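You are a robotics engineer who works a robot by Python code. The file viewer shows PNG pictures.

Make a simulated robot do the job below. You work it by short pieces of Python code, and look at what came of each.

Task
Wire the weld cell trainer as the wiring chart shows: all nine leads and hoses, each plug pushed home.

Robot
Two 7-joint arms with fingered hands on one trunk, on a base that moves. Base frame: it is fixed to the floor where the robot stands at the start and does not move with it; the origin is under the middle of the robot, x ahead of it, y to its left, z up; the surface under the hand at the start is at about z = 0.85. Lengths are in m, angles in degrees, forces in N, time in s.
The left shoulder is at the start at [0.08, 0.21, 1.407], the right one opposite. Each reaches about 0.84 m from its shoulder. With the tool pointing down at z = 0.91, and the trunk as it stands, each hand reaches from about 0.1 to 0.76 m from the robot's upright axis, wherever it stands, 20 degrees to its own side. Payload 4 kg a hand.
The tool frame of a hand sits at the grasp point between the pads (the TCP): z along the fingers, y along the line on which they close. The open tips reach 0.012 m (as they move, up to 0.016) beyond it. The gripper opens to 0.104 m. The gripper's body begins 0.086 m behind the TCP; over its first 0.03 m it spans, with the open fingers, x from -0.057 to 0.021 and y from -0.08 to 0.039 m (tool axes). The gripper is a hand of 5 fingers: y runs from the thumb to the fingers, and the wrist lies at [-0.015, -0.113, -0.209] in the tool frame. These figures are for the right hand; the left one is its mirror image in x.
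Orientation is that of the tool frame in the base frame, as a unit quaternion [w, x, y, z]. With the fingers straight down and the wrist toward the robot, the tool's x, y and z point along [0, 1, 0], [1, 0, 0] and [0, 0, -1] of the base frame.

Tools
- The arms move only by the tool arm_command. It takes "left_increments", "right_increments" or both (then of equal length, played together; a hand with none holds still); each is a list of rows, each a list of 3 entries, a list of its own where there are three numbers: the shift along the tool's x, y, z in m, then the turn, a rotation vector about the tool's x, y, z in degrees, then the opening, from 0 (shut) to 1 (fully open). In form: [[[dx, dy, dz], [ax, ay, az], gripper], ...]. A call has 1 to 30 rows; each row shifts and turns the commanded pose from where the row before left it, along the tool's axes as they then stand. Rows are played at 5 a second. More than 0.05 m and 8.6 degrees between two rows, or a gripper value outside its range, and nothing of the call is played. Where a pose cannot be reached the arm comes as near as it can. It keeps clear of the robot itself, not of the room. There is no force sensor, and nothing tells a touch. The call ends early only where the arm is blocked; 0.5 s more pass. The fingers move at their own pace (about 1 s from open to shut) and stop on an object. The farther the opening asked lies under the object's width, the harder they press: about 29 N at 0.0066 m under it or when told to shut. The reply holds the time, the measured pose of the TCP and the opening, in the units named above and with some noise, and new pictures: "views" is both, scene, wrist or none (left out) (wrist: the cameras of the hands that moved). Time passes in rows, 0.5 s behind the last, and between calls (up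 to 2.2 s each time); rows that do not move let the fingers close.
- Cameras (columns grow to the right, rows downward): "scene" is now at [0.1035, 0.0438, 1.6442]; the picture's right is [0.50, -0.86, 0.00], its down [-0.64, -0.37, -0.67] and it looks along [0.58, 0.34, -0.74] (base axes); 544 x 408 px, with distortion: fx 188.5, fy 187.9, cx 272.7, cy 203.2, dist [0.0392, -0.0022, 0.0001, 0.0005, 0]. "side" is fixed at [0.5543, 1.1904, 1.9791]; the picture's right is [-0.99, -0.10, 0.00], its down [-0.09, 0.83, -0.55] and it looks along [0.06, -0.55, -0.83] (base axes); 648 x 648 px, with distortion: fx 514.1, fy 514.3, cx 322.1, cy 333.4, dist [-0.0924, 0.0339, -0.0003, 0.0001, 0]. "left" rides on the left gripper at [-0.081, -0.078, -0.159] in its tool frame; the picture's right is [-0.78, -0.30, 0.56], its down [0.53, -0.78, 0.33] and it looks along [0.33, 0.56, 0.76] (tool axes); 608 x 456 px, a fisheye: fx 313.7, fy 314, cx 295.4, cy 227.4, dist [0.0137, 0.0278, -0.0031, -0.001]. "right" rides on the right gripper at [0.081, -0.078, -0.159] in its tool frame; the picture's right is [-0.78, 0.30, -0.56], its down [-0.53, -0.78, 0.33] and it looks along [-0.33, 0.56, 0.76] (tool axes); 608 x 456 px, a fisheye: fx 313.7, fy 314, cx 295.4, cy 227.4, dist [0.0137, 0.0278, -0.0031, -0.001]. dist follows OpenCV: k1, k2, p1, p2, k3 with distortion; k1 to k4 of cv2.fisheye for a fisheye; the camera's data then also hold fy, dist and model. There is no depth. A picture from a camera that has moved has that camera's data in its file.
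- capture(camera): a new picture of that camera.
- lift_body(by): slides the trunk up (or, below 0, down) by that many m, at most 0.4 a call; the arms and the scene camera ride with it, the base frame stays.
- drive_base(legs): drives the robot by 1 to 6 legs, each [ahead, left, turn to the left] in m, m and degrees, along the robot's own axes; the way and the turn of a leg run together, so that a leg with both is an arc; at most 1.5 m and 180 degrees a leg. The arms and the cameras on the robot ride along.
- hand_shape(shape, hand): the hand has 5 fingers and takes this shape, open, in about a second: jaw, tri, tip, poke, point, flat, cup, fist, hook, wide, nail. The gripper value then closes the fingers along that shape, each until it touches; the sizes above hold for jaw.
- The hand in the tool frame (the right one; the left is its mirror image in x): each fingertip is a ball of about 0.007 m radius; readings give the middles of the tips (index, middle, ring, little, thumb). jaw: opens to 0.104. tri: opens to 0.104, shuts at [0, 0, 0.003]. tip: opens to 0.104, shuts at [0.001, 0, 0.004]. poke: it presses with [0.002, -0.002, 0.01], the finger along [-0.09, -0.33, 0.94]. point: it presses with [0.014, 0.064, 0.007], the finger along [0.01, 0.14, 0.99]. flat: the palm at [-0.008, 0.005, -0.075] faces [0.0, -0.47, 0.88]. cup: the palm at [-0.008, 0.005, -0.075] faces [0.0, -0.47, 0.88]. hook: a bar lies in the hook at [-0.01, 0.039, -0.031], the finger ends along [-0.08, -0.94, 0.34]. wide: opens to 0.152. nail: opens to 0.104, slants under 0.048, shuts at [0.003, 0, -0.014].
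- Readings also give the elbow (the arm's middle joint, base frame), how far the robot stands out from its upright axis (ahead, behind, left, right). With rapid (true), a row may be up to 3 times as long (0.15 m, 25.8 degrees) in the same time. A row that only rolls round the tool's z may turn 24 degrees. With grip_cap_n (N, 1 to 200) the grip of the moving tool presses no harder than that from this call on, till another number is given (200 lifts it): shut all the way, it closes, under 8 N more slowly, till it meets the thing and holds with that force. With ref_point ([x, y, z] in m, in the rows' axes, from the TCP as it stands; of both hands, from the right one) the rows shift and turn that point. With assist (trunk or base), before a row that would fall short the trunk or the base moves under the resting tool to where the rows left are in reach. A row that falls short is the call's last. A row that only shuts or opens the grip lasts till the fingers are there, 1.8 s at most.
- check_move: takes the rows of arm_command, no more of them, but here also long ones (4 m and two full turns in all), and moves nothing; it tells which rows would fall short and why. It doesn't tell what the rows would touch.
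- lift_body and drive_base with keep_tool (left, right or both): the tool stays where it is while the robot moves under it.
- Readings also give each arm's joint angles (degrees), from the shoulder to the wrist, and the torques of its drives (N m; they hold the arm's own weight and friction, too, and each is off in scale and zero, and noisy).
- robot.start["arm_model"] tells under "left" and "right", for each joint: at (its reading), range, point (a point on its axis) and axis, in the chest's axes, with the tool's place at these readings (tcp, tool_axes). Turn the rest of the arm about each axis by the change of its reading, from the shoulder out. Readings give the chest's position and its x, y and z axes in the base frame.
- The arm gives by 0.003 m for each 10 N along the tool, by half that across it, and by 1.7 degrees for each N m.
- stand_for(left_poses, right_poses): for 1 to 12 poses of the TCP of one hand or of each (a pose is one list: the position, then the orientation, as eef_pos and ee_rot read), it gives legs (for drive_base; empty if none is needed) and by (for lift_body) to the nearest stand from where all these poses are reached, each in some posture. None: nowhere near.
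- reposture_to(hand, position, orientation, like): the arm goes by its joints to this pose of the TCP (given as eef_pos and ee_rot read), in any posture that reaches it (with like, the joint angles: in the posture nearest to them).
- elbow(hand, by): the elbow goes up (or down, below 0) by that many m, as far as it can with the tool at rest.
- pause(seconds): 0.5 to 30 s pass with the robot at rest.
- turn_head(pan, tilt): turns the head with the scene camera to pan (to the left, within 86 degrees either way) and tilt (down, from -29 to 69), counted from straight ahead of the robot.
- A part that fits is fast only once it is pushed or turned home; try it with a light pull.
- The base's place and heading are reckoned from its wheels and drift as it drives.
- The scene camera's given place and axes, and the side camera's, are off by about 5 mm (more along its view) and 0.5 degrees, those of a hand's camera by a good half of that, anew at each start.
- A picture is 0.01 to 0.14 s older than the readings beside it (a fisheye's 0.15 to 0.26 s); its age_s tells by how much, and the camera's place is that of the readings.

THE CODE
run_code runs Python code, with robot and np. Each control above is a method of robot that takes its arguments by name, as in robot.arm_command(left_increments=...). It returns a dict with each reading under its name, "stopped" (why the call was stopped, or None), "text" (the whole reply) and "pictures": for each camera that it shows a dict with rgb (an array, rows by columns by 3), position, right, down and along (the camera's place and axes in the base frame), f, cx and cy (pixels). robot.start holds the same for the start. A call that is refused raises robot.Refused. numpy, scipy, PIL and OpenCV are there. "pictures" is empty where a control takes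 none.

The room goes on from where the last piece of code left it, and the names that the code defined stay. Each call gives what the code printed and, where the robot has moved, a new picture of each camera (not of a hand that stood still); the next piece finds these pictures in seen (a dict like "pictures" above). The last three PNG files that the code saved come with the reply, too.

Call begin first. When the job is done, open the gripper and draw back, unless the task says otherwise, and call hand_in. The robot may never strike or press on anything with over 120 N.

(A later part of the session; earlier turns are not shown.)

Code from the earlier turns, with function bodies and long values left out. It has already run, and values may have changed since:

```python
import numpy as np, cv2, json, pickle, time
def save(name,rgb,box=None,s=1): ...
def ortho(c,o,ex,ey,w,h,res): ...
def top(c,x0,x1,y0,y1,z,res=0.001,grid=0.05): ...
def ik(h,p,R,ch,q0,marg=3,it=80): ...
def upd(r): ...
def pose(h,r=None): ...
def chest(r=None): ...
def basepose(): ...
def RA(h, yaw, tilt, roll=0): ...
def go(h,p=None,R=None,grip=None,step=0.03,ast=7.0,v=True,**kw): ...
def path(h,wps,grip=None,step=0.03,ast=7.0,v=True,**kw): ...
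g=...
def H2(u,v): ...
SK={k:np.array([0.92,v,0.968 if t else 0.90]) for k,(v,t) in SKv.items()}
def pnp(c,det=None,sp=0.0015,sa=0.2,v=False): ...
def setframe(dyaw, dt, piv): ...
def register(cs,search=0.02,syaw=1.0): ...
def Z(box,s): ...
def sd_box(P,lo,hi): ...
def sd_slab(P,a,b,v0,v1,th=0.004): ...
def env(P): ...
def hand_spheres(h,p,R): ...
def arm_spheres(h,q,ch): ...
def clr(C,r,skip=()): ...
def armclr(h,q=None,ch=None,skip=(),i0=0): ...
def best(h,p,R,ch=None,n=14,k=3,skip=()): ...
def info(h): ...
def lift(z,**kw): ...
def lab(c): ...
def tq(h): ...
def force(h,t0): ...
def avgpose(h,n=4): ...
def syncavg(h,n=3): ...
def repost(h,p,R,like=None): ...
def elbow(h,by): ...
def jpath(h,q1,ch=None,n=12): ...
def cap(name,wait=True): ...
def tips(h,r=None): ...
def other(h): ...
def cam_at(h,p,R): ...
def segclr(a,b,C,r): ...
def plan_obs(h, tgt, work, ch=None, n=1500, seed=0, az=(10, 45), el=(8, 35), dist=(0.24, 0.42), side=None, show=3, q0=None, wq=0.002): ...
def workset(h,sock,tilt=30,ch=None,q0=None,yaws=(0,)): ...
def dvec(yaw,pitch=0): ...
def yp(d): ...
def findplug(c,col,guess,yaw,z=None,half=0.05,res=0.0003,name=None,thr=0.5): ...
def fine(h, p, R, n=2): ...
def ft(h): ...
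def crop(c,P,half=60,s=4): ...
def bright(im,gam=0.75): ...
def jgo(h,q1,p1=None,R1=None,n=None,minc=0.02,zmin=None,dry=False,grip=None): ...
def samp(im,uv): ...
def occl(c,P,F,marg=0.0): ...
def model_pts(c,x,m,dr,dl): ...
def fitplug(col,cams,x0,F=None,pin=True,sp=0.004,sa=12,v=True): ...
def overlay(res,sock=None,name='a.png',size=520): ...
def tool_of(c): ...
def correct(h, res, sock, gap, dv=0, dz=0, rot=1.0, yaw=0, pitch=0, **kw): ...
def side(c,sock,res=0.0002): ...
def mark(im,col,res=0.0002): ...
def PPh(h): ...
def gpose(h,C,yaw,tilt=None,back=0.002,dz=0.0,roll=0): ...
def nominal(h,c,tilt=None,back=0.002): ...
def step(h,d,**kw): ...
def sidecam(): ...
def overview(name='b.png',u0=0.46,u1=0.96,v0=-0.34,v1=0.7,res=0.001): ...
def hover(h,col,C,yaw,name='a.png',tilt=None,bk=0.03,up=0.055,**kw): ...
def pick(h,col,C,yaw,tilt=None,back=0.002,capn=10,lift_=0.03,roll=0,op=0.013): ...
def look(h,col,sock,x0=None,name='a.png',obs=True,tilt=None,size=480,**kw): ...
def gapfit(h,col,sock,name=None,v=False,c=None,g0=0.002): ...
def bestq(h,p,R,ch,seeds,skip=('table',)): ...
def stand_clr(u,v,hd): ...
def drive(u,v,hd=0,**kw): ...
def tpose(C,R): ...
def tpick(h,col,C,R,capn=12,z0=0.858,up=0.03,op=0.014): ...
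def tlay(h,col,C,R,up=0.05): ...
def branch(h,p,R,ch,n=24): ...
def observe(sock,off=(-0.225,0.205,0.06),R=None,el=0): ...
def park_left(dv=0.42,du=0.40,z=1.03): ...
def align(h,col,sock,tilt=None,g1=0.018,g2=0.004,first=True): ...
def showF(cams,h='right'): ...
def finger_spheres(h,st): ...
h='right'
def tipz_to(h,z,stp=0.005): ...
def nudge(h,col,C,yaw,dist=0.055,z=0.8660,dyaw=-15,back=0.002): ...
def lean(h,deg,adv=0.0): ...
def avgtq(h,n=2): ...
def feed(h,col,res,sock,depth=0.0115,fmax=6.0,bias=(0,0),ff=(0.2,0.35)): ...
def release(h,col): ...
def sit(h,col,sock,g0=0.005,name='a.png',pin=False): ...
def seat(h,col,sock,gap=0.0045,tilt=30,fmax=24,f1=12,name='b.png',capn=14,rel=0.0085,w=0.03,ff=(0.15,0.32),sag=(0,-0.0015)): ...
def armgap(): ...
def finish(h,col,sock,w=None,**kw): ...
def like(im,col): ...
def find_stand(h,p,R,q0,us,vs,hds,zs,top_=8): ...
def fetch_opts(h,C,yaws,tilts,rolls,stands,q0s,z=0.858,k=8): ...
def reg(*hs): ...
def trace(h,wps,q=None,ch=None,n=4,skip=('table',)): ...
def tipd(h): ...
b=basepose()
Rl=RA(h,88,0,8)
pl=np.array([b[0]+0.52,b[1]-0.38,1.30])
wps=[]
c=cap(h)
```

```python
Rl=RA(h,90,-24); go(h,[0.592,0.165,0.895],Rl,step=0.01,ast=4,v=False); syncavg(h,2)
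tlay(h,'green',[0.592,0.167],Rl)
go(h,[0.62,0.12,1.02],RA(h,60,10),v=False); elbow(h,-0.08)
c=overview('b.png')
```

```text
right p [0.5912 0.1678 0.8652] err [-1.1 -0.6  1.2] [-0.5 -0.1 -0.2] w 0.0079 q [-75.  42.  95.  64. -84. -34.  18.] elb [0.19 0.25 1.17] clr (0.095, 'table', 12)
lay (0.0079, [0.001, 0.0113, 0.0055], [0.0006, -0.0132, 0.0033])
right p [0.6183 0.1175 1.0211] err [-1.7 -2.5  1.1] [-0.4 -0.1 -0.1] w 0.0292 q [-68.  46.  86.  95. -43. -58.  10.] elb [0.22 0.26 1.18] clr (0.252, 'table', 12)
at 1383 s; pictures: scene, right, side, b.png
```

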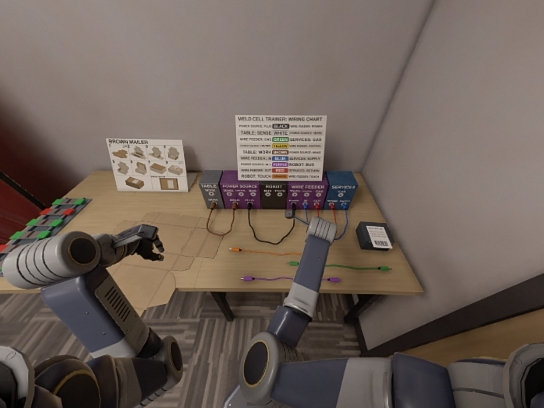

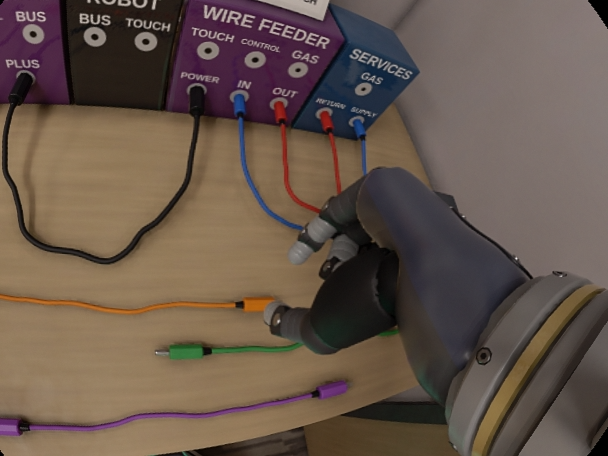

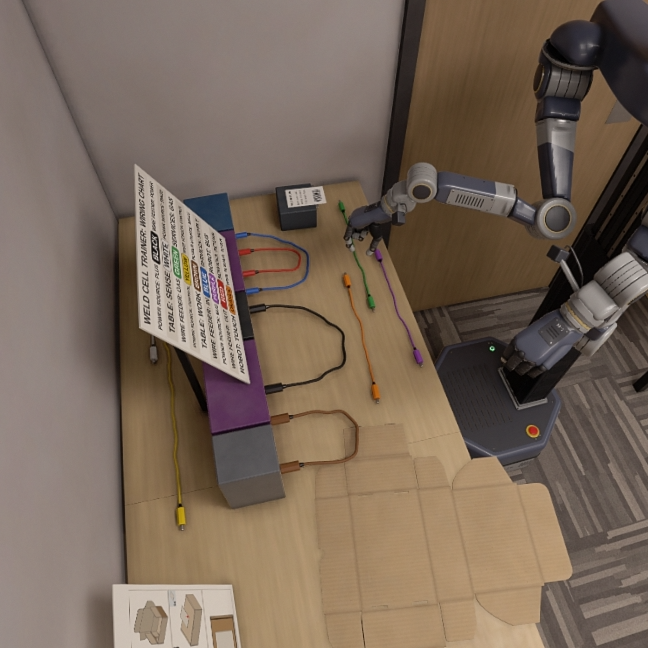

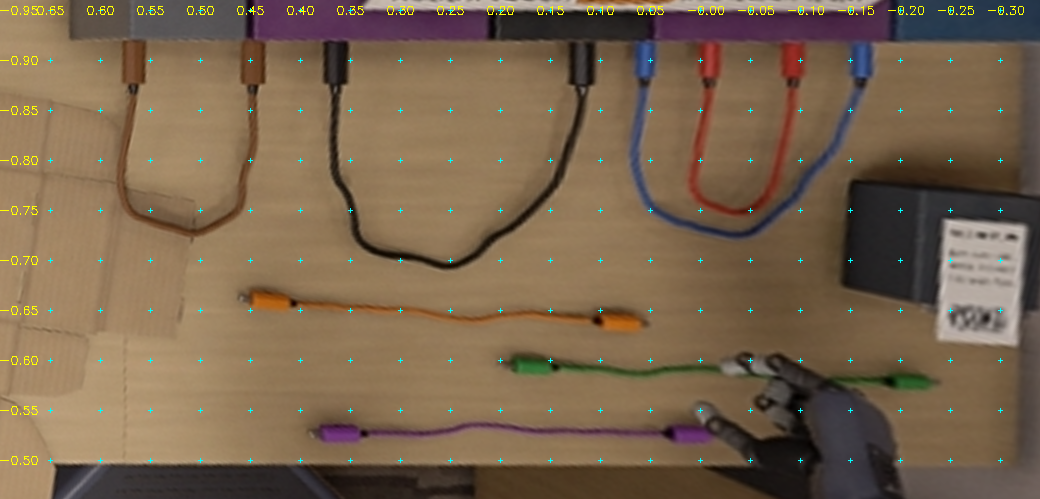

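```python
go(h,[0.62,0.0,1.06],RA(h,20,12),v=False)
p,R=g.cmd[h]; q1,e=ik(h,p,R,chest(),[0,15,0,100,-30,-80,70],marg=3); print(q1.round(0),e)
try: repost(h,p,R,like=q1)
except robot.Refused as ex: print('refused',ex)
upd(robot.hand_shape(shape='wide',hand='right')); g.grip['right']=1.0; syncavg(h,2)
go(h,[0.56,-0.03,1.08],RA(h,0,12),grip=0.85,v=False)
drive(0.25,0.25,0); lift(1.34); reg(); syncavg(h,2)
go(h,[0.70,-0.10,1.04],RA(h,0,12)); c=pnp(cap(h),v=True); save('a.png',top(c,0.60,0.95,-0.33,0.0,0.925,0.0006))
c2=sidecam(); save('b.png',top(c2,0.60,0.95,-0.33,0.0,0.925,0.0006))
```

```text
[ -4.  25.  -2.  92. -33. -95.  71.] 2.5825180261451575e-06
[]
right p [ 0.6201 -0.0012  1.0607] err [ 0.1 -1.2  0.7] [-0.2  0.2 -0.1] w 0.0292 q [ -5.  25.  -0.  93. -33. -96.  70.] elb [0.27 0.06 1.1 ] clr (0.271, 'table', 23)
base [0.2456 0.2576 0.6317] (0.079, 'bench') []
chest [0.249  0.2567 1.3406] []
register n [2] shift mm [ 1.8 -3.5 -0.1] yaw 0.02 rms 0.03
register n [2] shift mm [ 0.1 -0.  -0.1] yaw -0.01 rms 0.02
base [0.2474 0.2539 0.6498]
right p [ 0.7012 -0.1004  1.0389] err [ 1.2 -0.4 -1.1] [ 0.3 -0.1  0. ] w 0.1284 q [   2.   19.    6.  107.  -38. -105.   70.] elb [0.41 0.05 1.05] clr (0.151, 'table', 23)
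pnp n 1 rms 0.0 dp mm [0.1 0.1 0. ] da [ 0.01 -0.    0.01]
at 1397 s; pictures: scene, right, left, side, a.png, b.png
```

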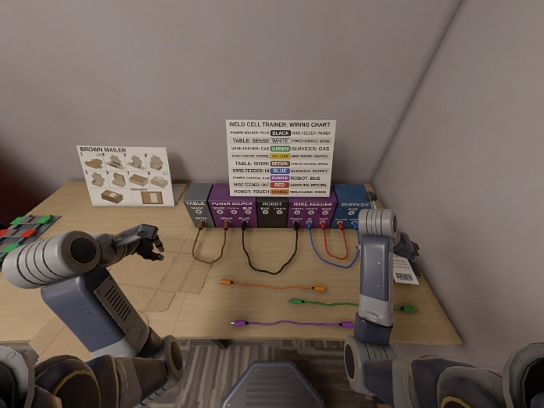

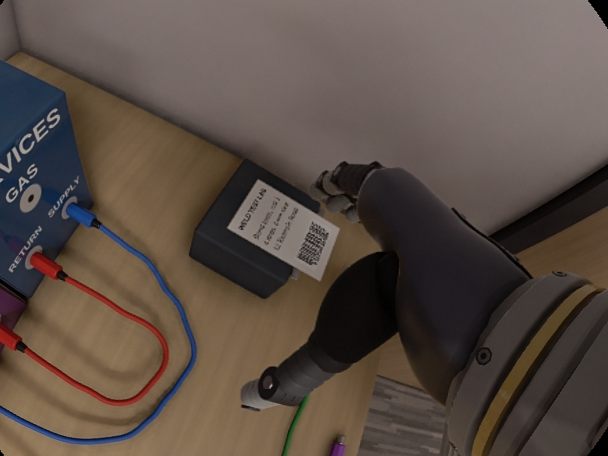

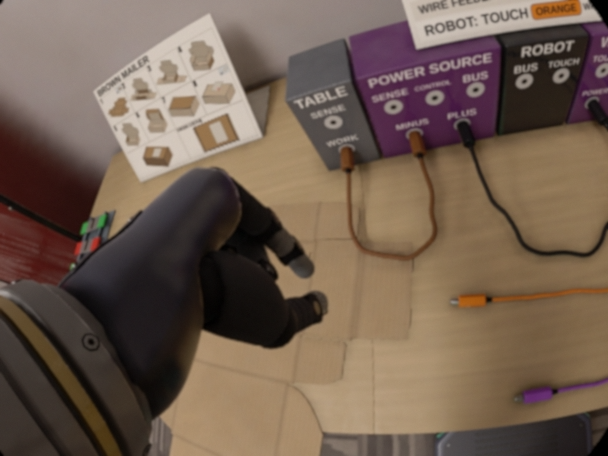

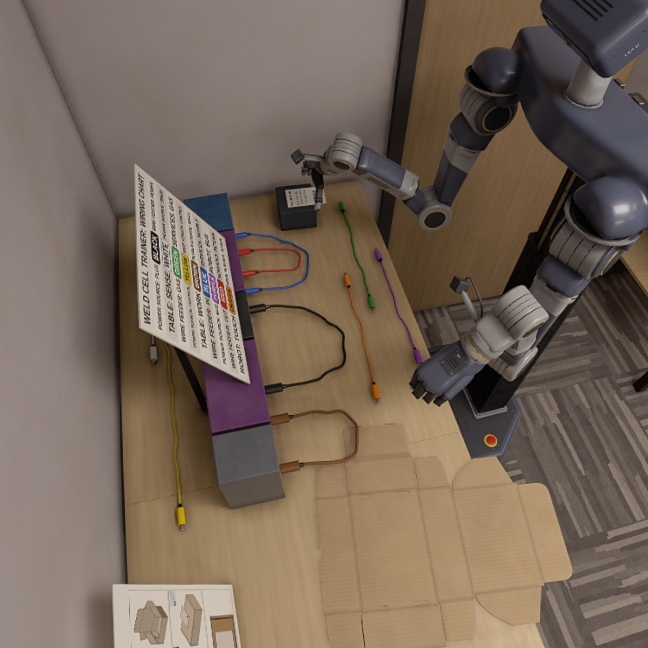

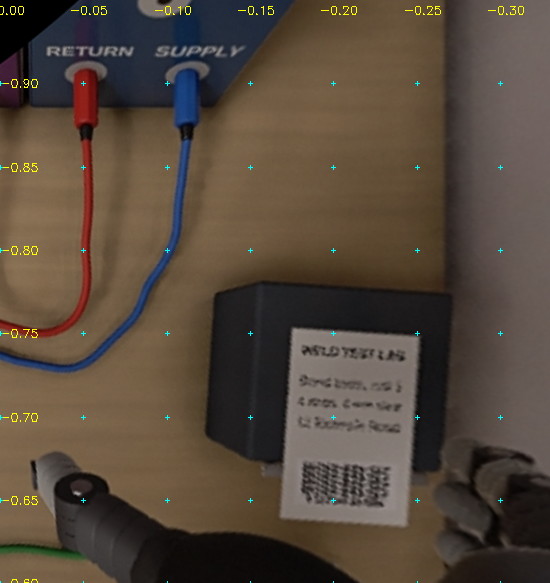

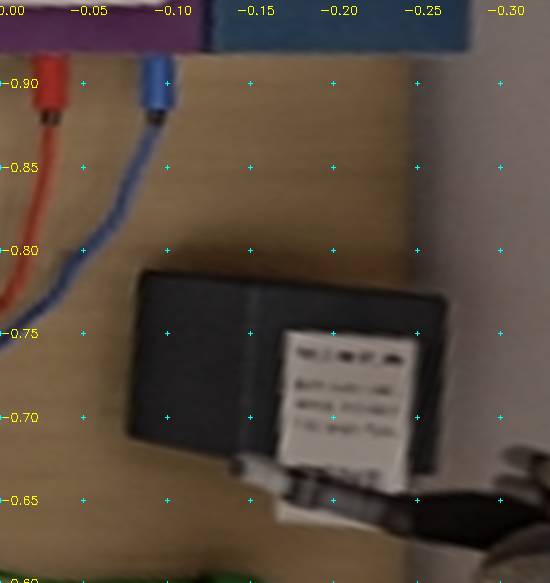

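```python
Rp=RA(h,-3.5,12)
fine(h,np.array([0.7275,-0.211,0.975]),Rp); info(h); print(tips(h))
t0=tq(h); go(h,[0.7275,-0.211,0.93],Rp,step=0.008,v=False); print(force(h,t0).round(1)); go(h,[0.7275,-0.211,0.912],Rp,step=0.006); print(force(h,t0).round(1))
go(h,grip=0.6,grip_cap_n=20,v=False); upd(robot.pause(seconds=0.5)); print(ft(h)); c=cap(h); save('a.png',c['rgb'])
```

```text
right p [ 0.7257 -0.2113  0.9735] err [-1.8 -0.3 -1.5] [ 0.  -0.2 -0.2] w 0.1284 q [ 13.  22.  12.  88. -34. -84.  68.] elb [0.42 0.02 1.06] clr (0.126, 'rwall', 12)
[[ 0.7256 -0.2823  0.9792]
 [ 0.7094 -0.2828  0.9753]
 [ 0.6916 -0.2819  0.9758]
 [ 0.6734 -0.2775  0.9915]
 [ 0.7298 -0.1396  0.9791]]
[-0.4 -0.3 -0.8]
right p [ 0.7259 -0.2115  0.9109] err [-1.6 -0.5 -1.1] [ 0.  -0.2 -0.2] w 0.1284 q [ 13.  18.  13.  80. -35. -75.  74.] elb [0.41 0.03 1.05] clr (0.064, 'prn', 12)
[-0.5  0.4  0.9]
(0.1127, [0.006, 0.0661, 0.0004], [-0.0008, -0.071, -0.003])
at 1405 s; pictures: scene, right, side, a.png
```

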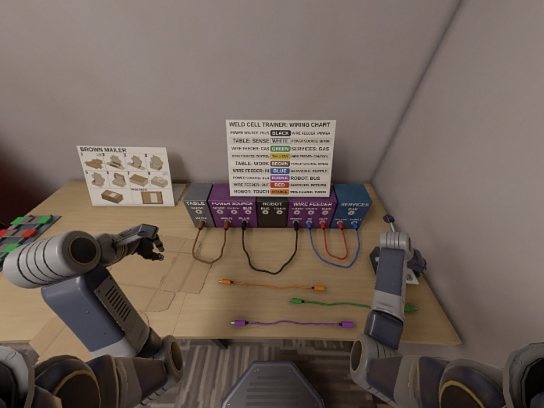

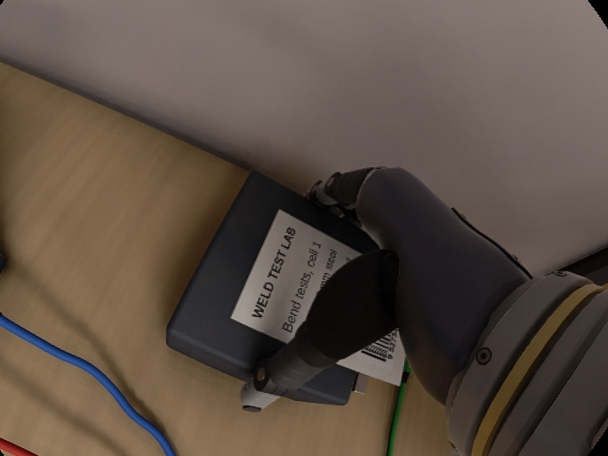

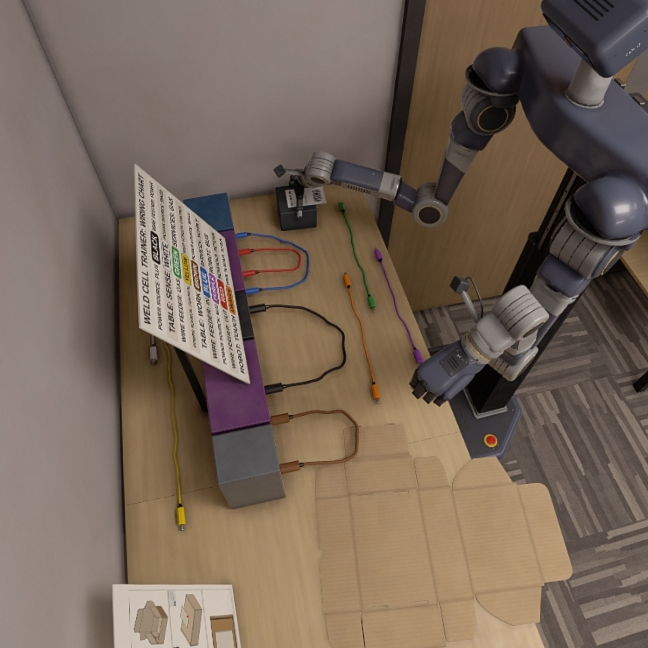

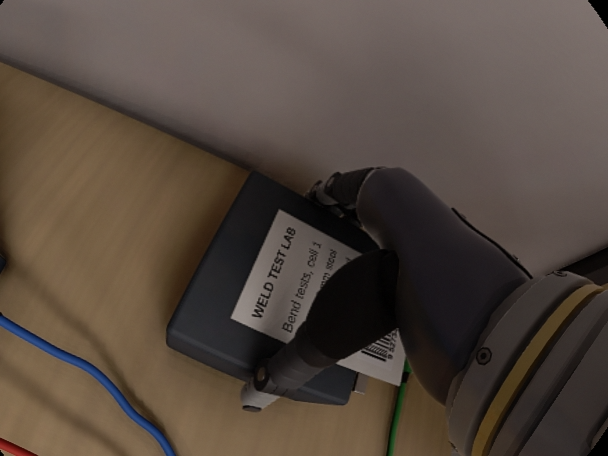

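```python
step(h,[0,0,0.005],check=False,tol=0.02); t0=tq(h); P0=g.cmd[h][0].copy(); D=np.array([0.078,0.066,0]); m0=pose(h)[0]
for i in range(1,11):
    t=i/13; go(h,P0+D*t,RA(h,-3.5*(1-t),12),step=0.004,v=False,tol=0.022,check=False); print(((pose(h)[0]-m0)*1000).round(0),force(h,t0).round(0),ft(h)[0])
c=cap(h); save('a.png',top(c,0.66,0.95,-0.28,0.05,0.925,0.0006))
```

```text
[ 1. -0. -0.] [ 5.  6. -3.] 0.1076
[7. 5. 2.] [ 7.  6. -3.] 0.111
[12. 10.  1.] [ 7.  7. -4.] 0.1123
[18. 14.  0.] [ 7.  8. -4.] 0.1121
[24. 18.  0.] [ 9.  8. -6.] 0.1111
[29. 24.  3.] [ 8.  8. -6.] 0.1109
[36. 30.  2.] [ 7.  8. -4.] 0.1111
[42. 35.  2.] [ 9.  7. -7.] 0.1124
[48. 40.  3.] [ 9.  9. -7.] 0.1123
[52. 44.  3.] [10.  9. -9.] 0.1124
at 1415 s; pictures: scene, right, side, a.png
```

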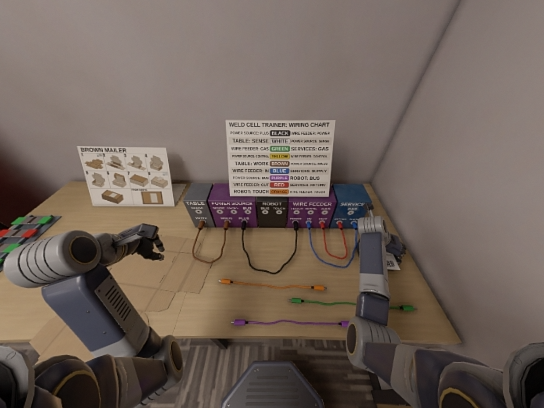

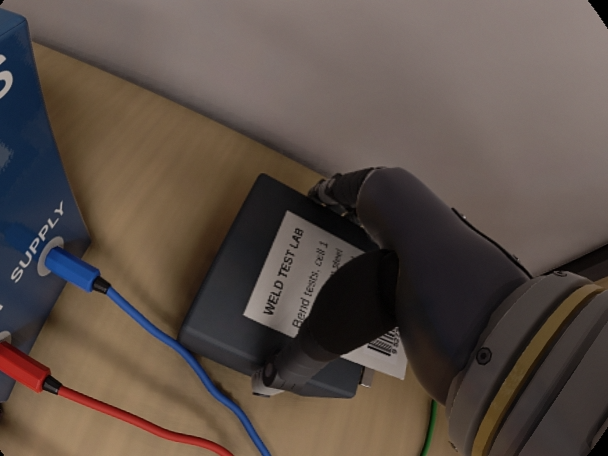

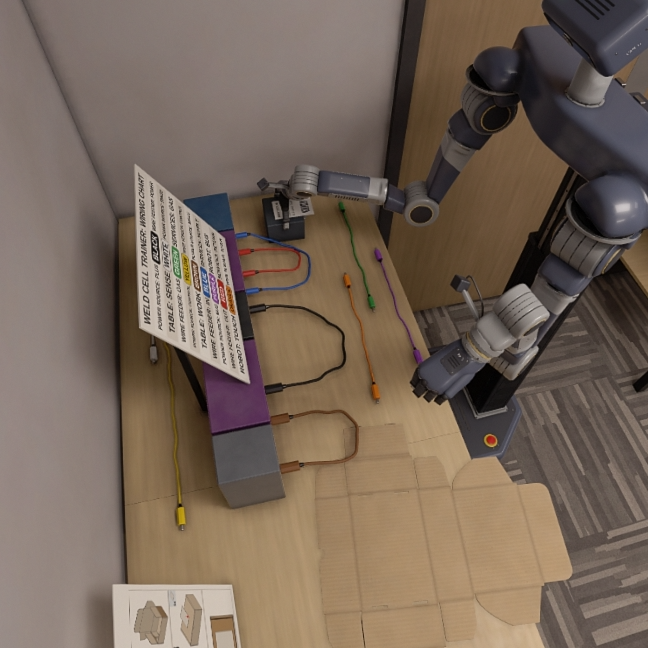

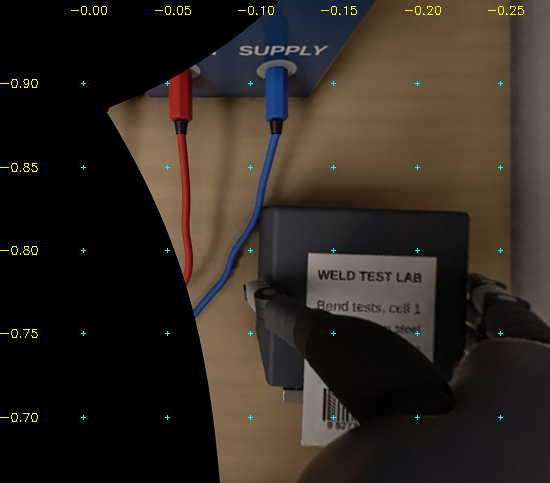

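```python
P1=g.cmd[h][0].copy(); D2=np.array([0.029,0.031,0])
for i in range(1,8):
    t=i/7; go(h,P1+D2*t,RA(h,0,12),step=0.003,v=False,tol=0.024,check=False); F=force(h,t0); print(((pose(h)[0]-m0)*1000).round(0),F.round(0),ft(h)[0])
    if np.linalg.norm(F[:2])>22: break
c=cap(h); save('a.png',top(c,0.66,0.95,-0.28,0.05,0.925,0.0006))
```

```text
[57. 48.  4.] [10.  8. -9.] 0.1138
[61. 53.  4.] [ 9. 11. -9.] 0.1139
[66. 57.  4.] [ 9. 10. -9.] 0.1139
[69. 61.  5.] [10. 10. -9.] 0.1139
[73. 65.  5.] [10. 12. -9.] 0.1139
[80. 71.  6.] [ 8. 10. -8.] 0.1139
[84. 74.  5.] [  9.  12. -11.] 0.1138
at 1422 s; pictures: scene, right, side, a.png
```

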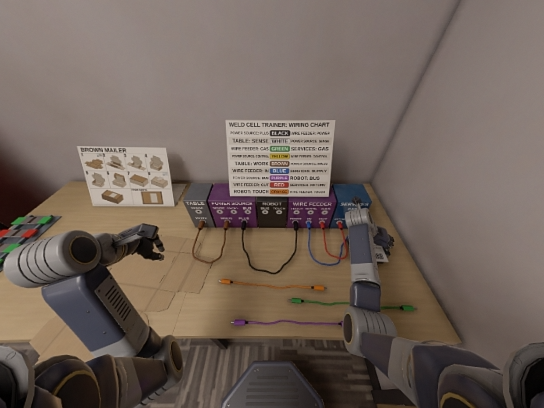

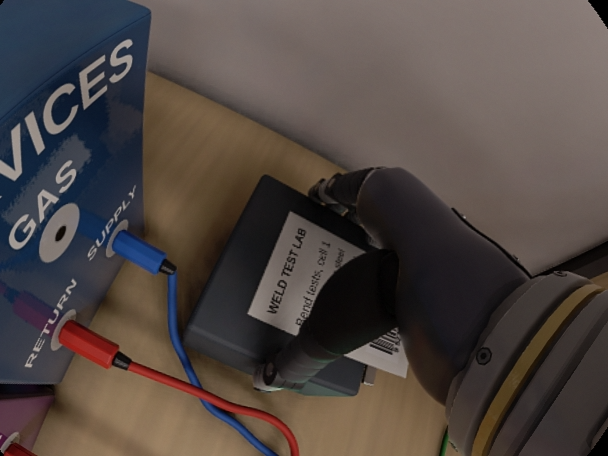

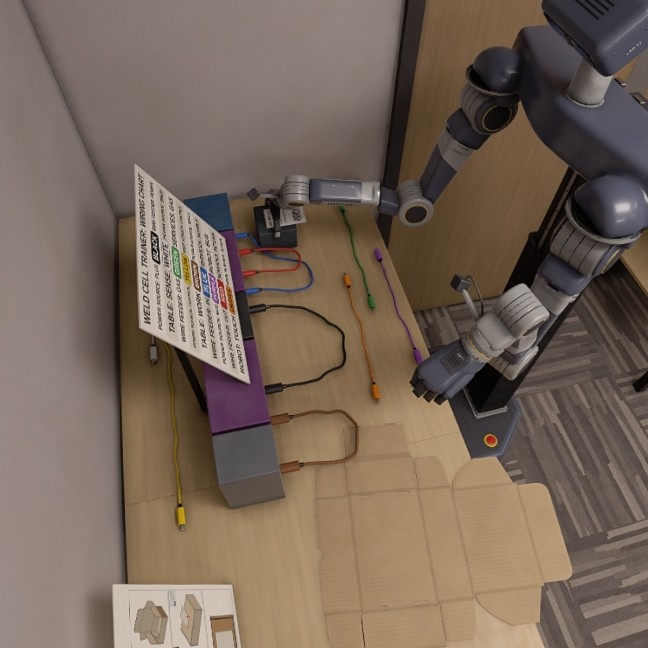

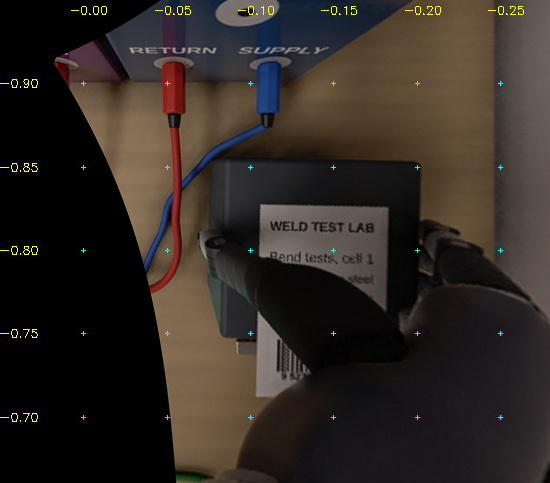

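```python
pm,Rm=avgpose(h,2); go(h,pm+[0.002,0.002,-0.004],RA(h,0,12),step=0.004,v=False,tol=0.024,check=False)
go(h,grip=0.86,v=False,tol=0.02); go(h,g.cmd[h][0]+[0,0,0.03],step=0.006,v=False); go(h,g.cmd[h][0]+[-0.03,0,0.07],step=0.015); syncavg(h,2)
g.prn=np.array([0.801,-0.1435])
c=pnp(cap(h),v=True); save('a.png',top(c,0.66,0.95,-0.28,0.05,0.925,0.0006))
```

```text
right p [ 0.7807 -0.1378  1.0157] err [-1.3 -1.6 -0.1] [ 0.1 -0.3  0. ] w 0.1296 q [  4.  30.   9.  86. -38. -94.  72.] elb [0.46 0.04 1.07] clr (0.158, 'boxes', 15)
pnp n 1 rms 0.001 dp mm [-0.1  0.5 -0.1] da [0.04 0.01 0.01]
at 1431 s; pictures: scene, right, side, a.png
```

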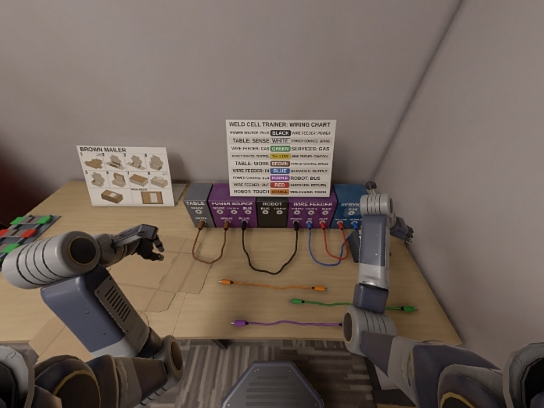

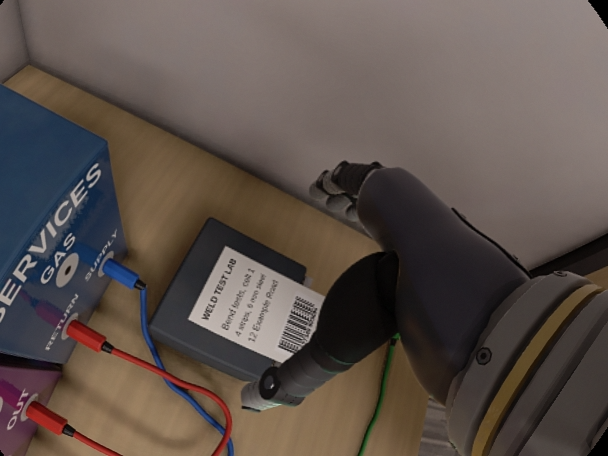

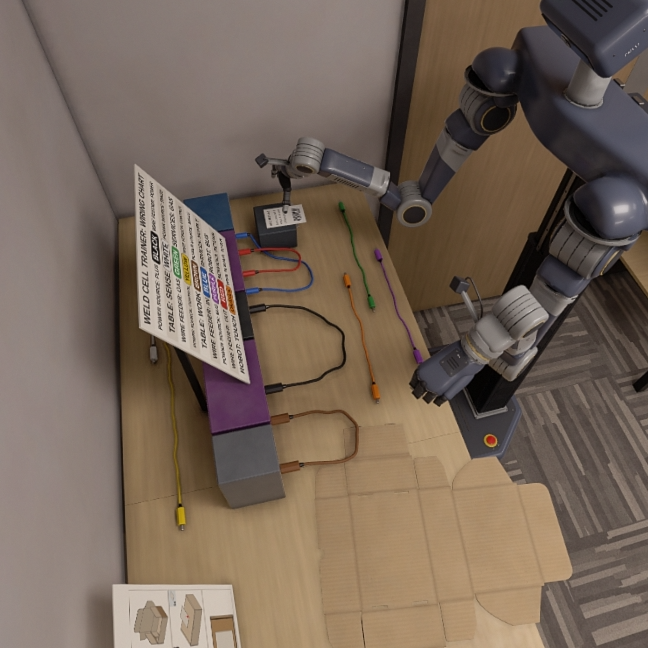

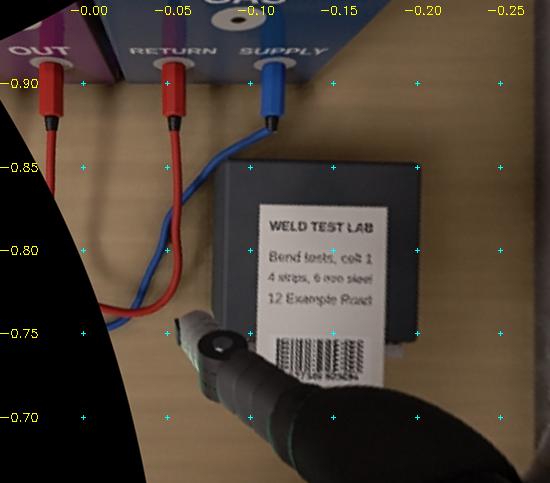

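```python
go(h,[0.68,0.08,1.03],RA(h,45,20),v=False); upd(robot.hand_shape(shape='nail',hand='right')); g.grip['right']=1.0; syncavg(h,2); go(h,grip=0.28,v=False)
c0=dict(g.sidec); c0['rgb']=robot.start['pictures']['side']['rgb']; c1=sidecam()
A=top(c0,0.68,0.93,-0.25,0.02,0.925,0.0005); B=top(c1,0.68,0.93,-0.25,0.02,0.925,0.0005); save('a.png',np.hstack([A,B]))
def labelc(c):
    im=ortho(c,[0.90,0.0,0.925],[0,-1,0],[-1,0,0],0.24,0.22,0.0005).astype(np.float32); mk=(im.min(2)>110).astype(np.uint8); mk=cv2.morphologyEx(mk,cv2.MORPH_CLOSE,np.ones((15,15),np.uint8))
    n,l,s,ce=cv2.connectedComponentsWithStats(mk); i=1+np.argmax(s[1:,4]); (x,y),wh,an=cv2.minAreaRect(np.argwhere(l==i)[:,::-1].astype(np.float32)); return np.array([0.90-y*0.0005,-x*0.0005]),np.array(wh)*0.5,an
a=labelc(c0); b=labelc(c1); print(a,b,np.linalg.norm(a[0]-b[0]))
```

```text
(array([ 0.8038, -0.1222]), array([ 78.0913, 114.8549]), 0.29382190108299255) (array([ 0.7681, -0.1408]), array([ 76.7404, 113.5881]), 2.02136492729187) 0.04023875166830265
at 1437 s; pictures: scene, right, side, a.png
```

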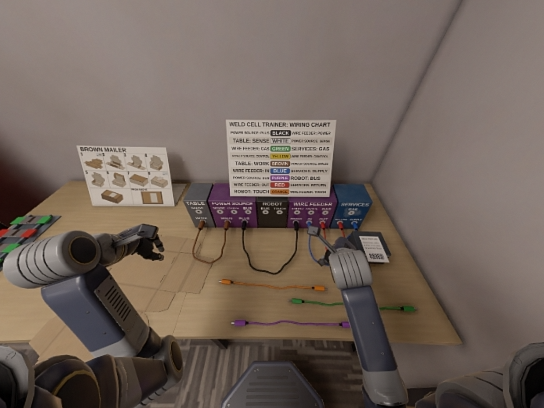

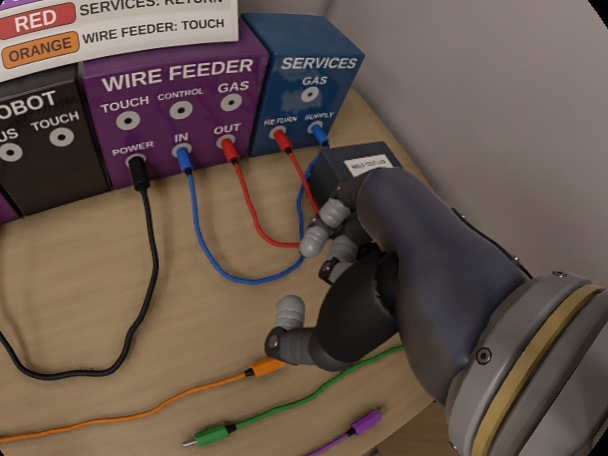

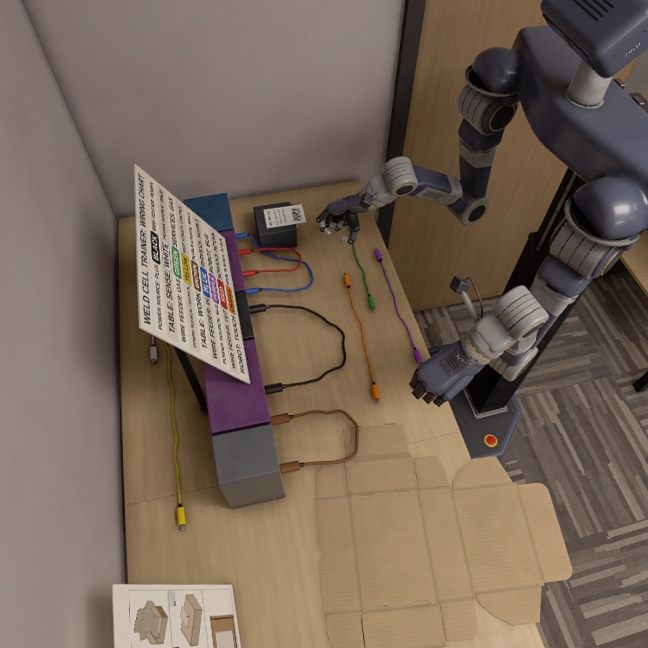

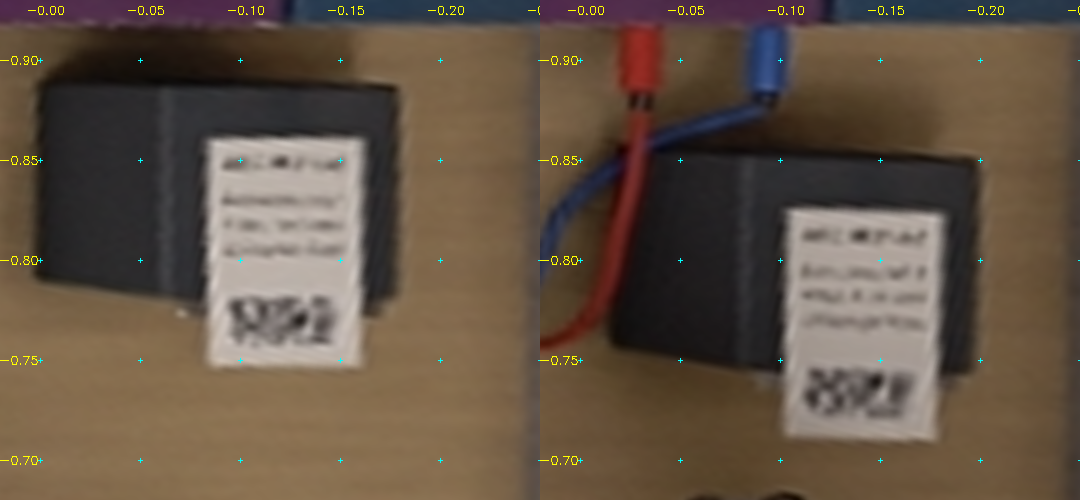

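```python
go(h,[0.72,0.10,1.03],RA(h,70,24),v=False)
drive(0.08,0.27,0); reg(); syncavg(h,2)
fp=hover(h,'green',[0.595,0.167],88,tilt=27)
```

```text
base [0.0801 0.2617 0.9498] (0.076, 'bench') []
register n [10] shift mm [ 1.5 -0.4 -0.2] yaw -0.19 rms 0.08
register n [10] shift mm [ 0.1  0.  -0. ] yaw -0.0 rms 0.08
base [0.0818 0.2641 0.7548]
right p [0.5949 0.139  0.8998] err [-0.2 -1.6  0.5] [-0.2 -0.  -0.3] w 0.0295 q [ -0.   6.   6.  87.  27. -57.  -1.] elb [0.18 0.06 1.04] clr (0.113, 'table', 12)
pnp n 4 rms 0.013 dp mm [-1.1  1.6 -0.5] da [0.14 0.09 0.13]
green at [0.5929 0.1679 0.8574] yaw 87.1 len 36.2 wid 16.1
at 1445 s; pictures: scene, right, left, side, a.png
```

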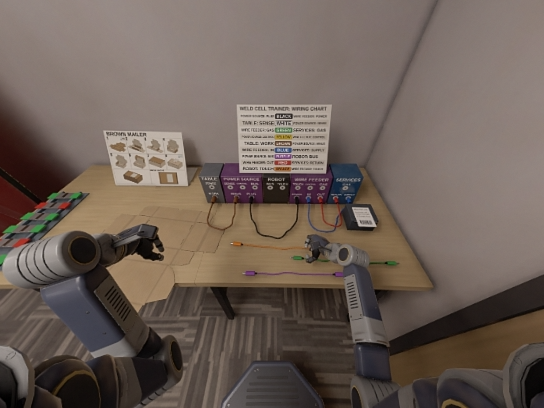

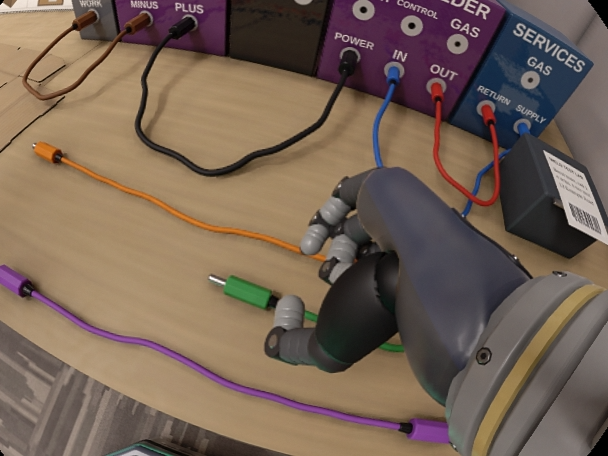

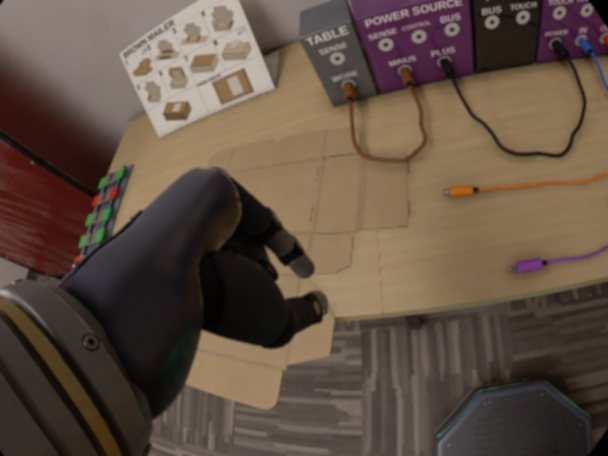

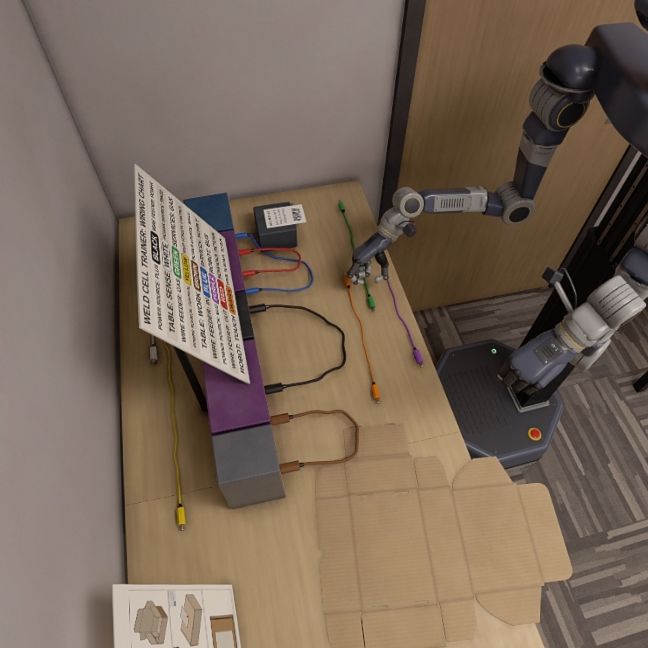

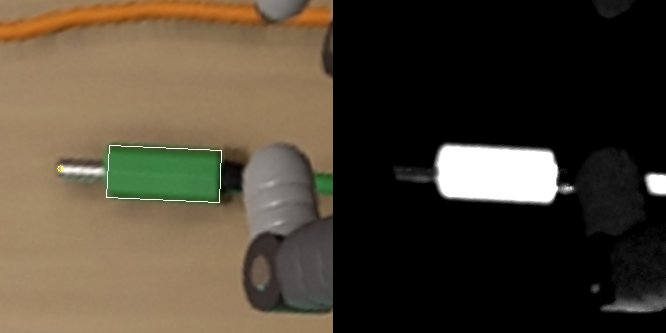

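```python
C,yaw=fp
pick(h,'green',C,yaw,tilt=27,back=0.004)
assert tipd(h)>0.02
wps=[gpose(h,[0.60,0.15,0.95],80,27,0),gpose(h,[0.66,0.11,0.975],52,27,0)]
path(h,wps,step=0.012,ast=4)
drive(0.255,0.27,0,keep_tool='right'); reg(); syncavg(h,2); print(ft(h))
wps=[gpose(h,[0.75,0.06,0.98],20,27,0),gpose(h,SK['W.gas']+[-0.070,0,0],0,27,0)]
path(h,wps,step=0.012,ast=4); print(ft(h))
observe('W.gas',el=0)
c=pnp(cap(h)); g.inhand=None
res=look(h,'green','W.gas',x0=nominal(h,c,22,0.004))
```

```text
dz 0.001 tips z [0.8589 0.8603] F [ 1.6  1.5 -4.1]
held (0.0085, [0.0034, 0.0092, -0.0133], [0.0033, -0.0136, -0.0145])
right p [0.5954 0.1662 0.8761] err [ 0.8 -0.3  2.3] [ 0.4  0.1 -0.4] w 0.0082 q [ -3.   6.   4.  83.  25. -50.   4.] elb [0.17 0.06 1.04] clr (0.09, 'table', 12)
lifted (0.0082, [0.0036, 0.0111, -0.013], [0.0033, -0.0136, -0.0145])
right p [0.6624 0.1125 0.9614] err [-0.6  0.3  0.1] [-0.1  0.  -0.4] w 0.0076 q [ -9.  15.   4.  90. -11. -61.  54.] elb [0.22 0.07 1.05] clr (0.177, 'table', 12)
base [0.2531 0.2761 0.8548] (0.078, 'bench') []
register n [6] shift mm [-0.9 -1.9 -0.2] yaw -0.22 rms 0.12
register n [6] shift mm [ 0.1  0.  -0. ] yaw -0.01 rms 0.12
base [0.2524 0.2768 0.6274]
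(0.0077, [0.0029, 0.01, -0.0143], [0.0045, -0.0136, -0.0153])
right p [0.8534 0.0241 0.9554] err [-0.1 -0.9  1.1] [ 0.3 -0.   0.2] w 0.0078 q [ -8.  27.  -1.  73. -41. -82. 108.] elb [0.45 0.09 1.06] clr (0.1, 'boxes', 15)
(0.0078, [0.0029, 0.01, -0.0143], [0.0034, -0.0141, -0.0154])
way: clearance (0.098, 'boxes', 15) to other arm 0.066 lowest 1.028
left p [0.6965 0.2303 1.0291] err [ 1.5 -0.7  1.1] [-0.   0.2  0.2] w 0.0087 q [-14.  17.  12.  77.  65. -96. 100.] elb [0.4  0.47 1.05] clr (0.1, 'boxes', 15)
fit C [0.8539 0.0249 0.9695] yaw 2.3 pitch 17.6 sd [0.2 0.2 0.3] [1.1 1.7] n [(26, 1), (18, 0)] dr,dl [-0.1 -0.3 -0.6 -0.6] rms 0.29
  tip-socket mm [-36.5   0.1  10.9] in hand [ 3.7 -0.9  0.6] [ 0.986 -0.033  0.162] w 0.0084 rings [3, 3]
at 1473 s; pictures: scene, right, left, side, a.png
```

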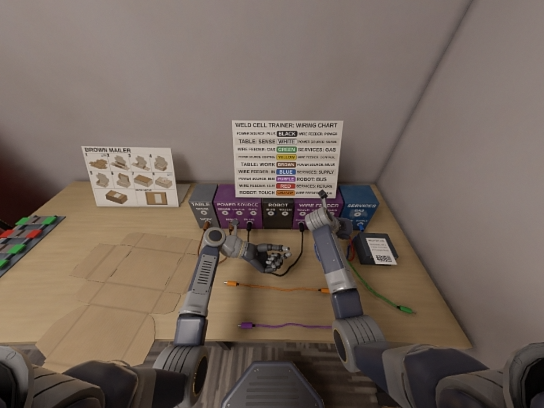

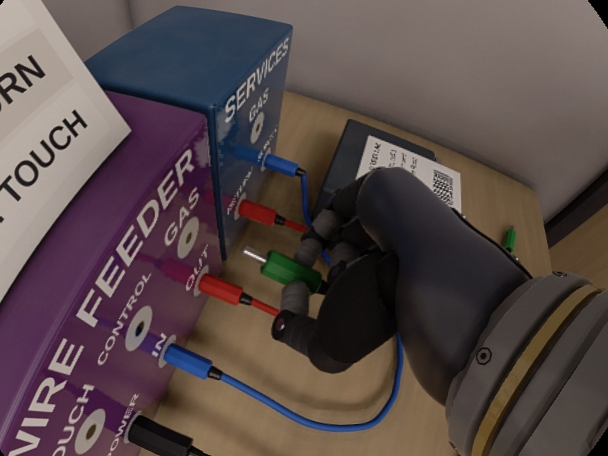

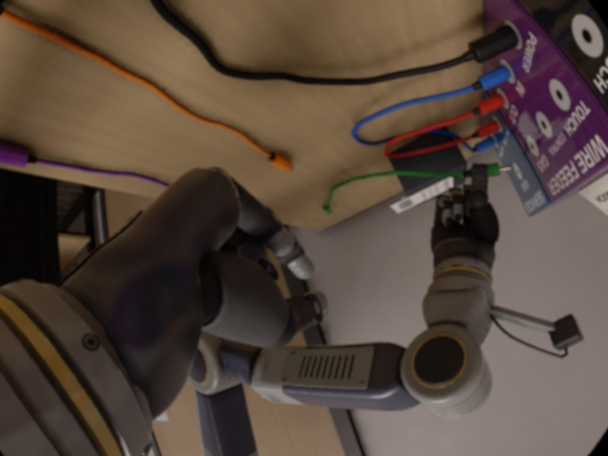

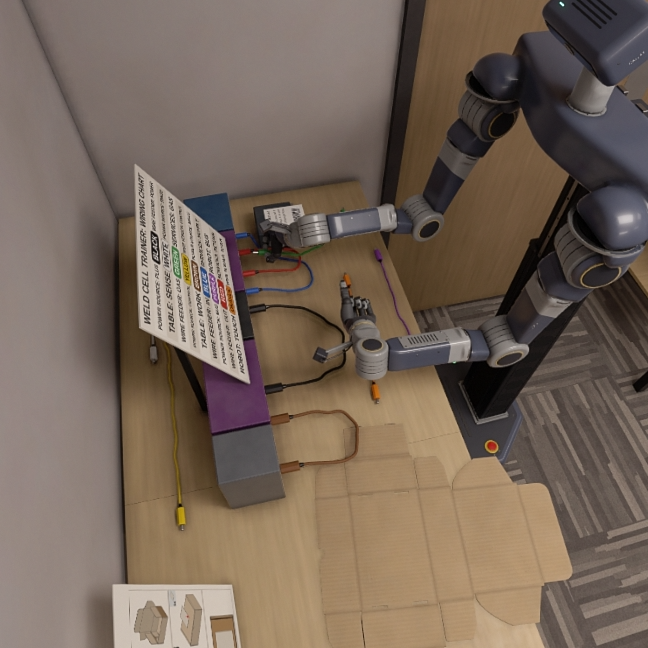

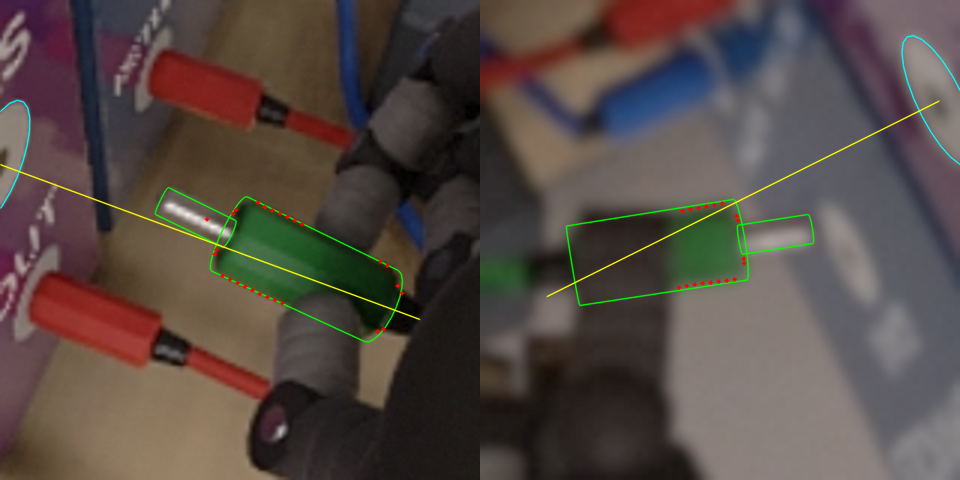

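```python
go(h,grip=0.0,grip_cap_n=14,v=False); upd(robot.pause(seconds=0.5)); print(ft(h))
res=look(h,'green','W.gas',name=None)
correct(h,res,'W.gas',0.030,rot=0.9,v=False); res=look(h,'green','W.gas',name='a.png'); info(h)
```

```text
(0.0079, [0.0029, 0.01, -0.0143], [0.0025, -0.0133, -0.0146])
fit C [0.8542 0.0252 0.9695] yaw 1.9 pitch 17.3 sd [0.1 0.2 0.3] [1.1 1.8] n [(27, 2), (18, 0)] dr,dl [-0.1 -0.4 -0.6 -0.8] rms 0.24
  tip-socket mm [-36.2   0.2  10.8] in hand [ 4.  -1.1  0.8] [ 0.985 -0.026  0.168] w 0.0079 rings [3, 3]
correct: turn 15.6 shift [ 0.7  0.8 -1.9]
fit C [0.8582 0.0247 0.9651] yaw -0.6 pitch 2.5 sd [0.1 0.1 0.2] [0.6 0.9] n [(26, 5), (20, 0)] dr,dl [ 0.1 -0.5 -0.6  0.1] rms 0.34
  tip-socket mm [-30.7  -1.6  -1.5] in hand [ 3.6 -0.7  1.5] [ 0.988 -0.018  0.157] w 0.0079 rings [0, 3]
right p [0.8536 0.0232 0.9524] err [-0.7 -2.6 -0. ] [ 0.  -0.1  0. ] w 0.0079 q [ -8.  38.   0.  59. -39. -93. 100.] elb [0.51 0.1  1.09] clr (0.051, 'chart', 15)
at 1477 s; pictures: scene, right, side, a.png
```

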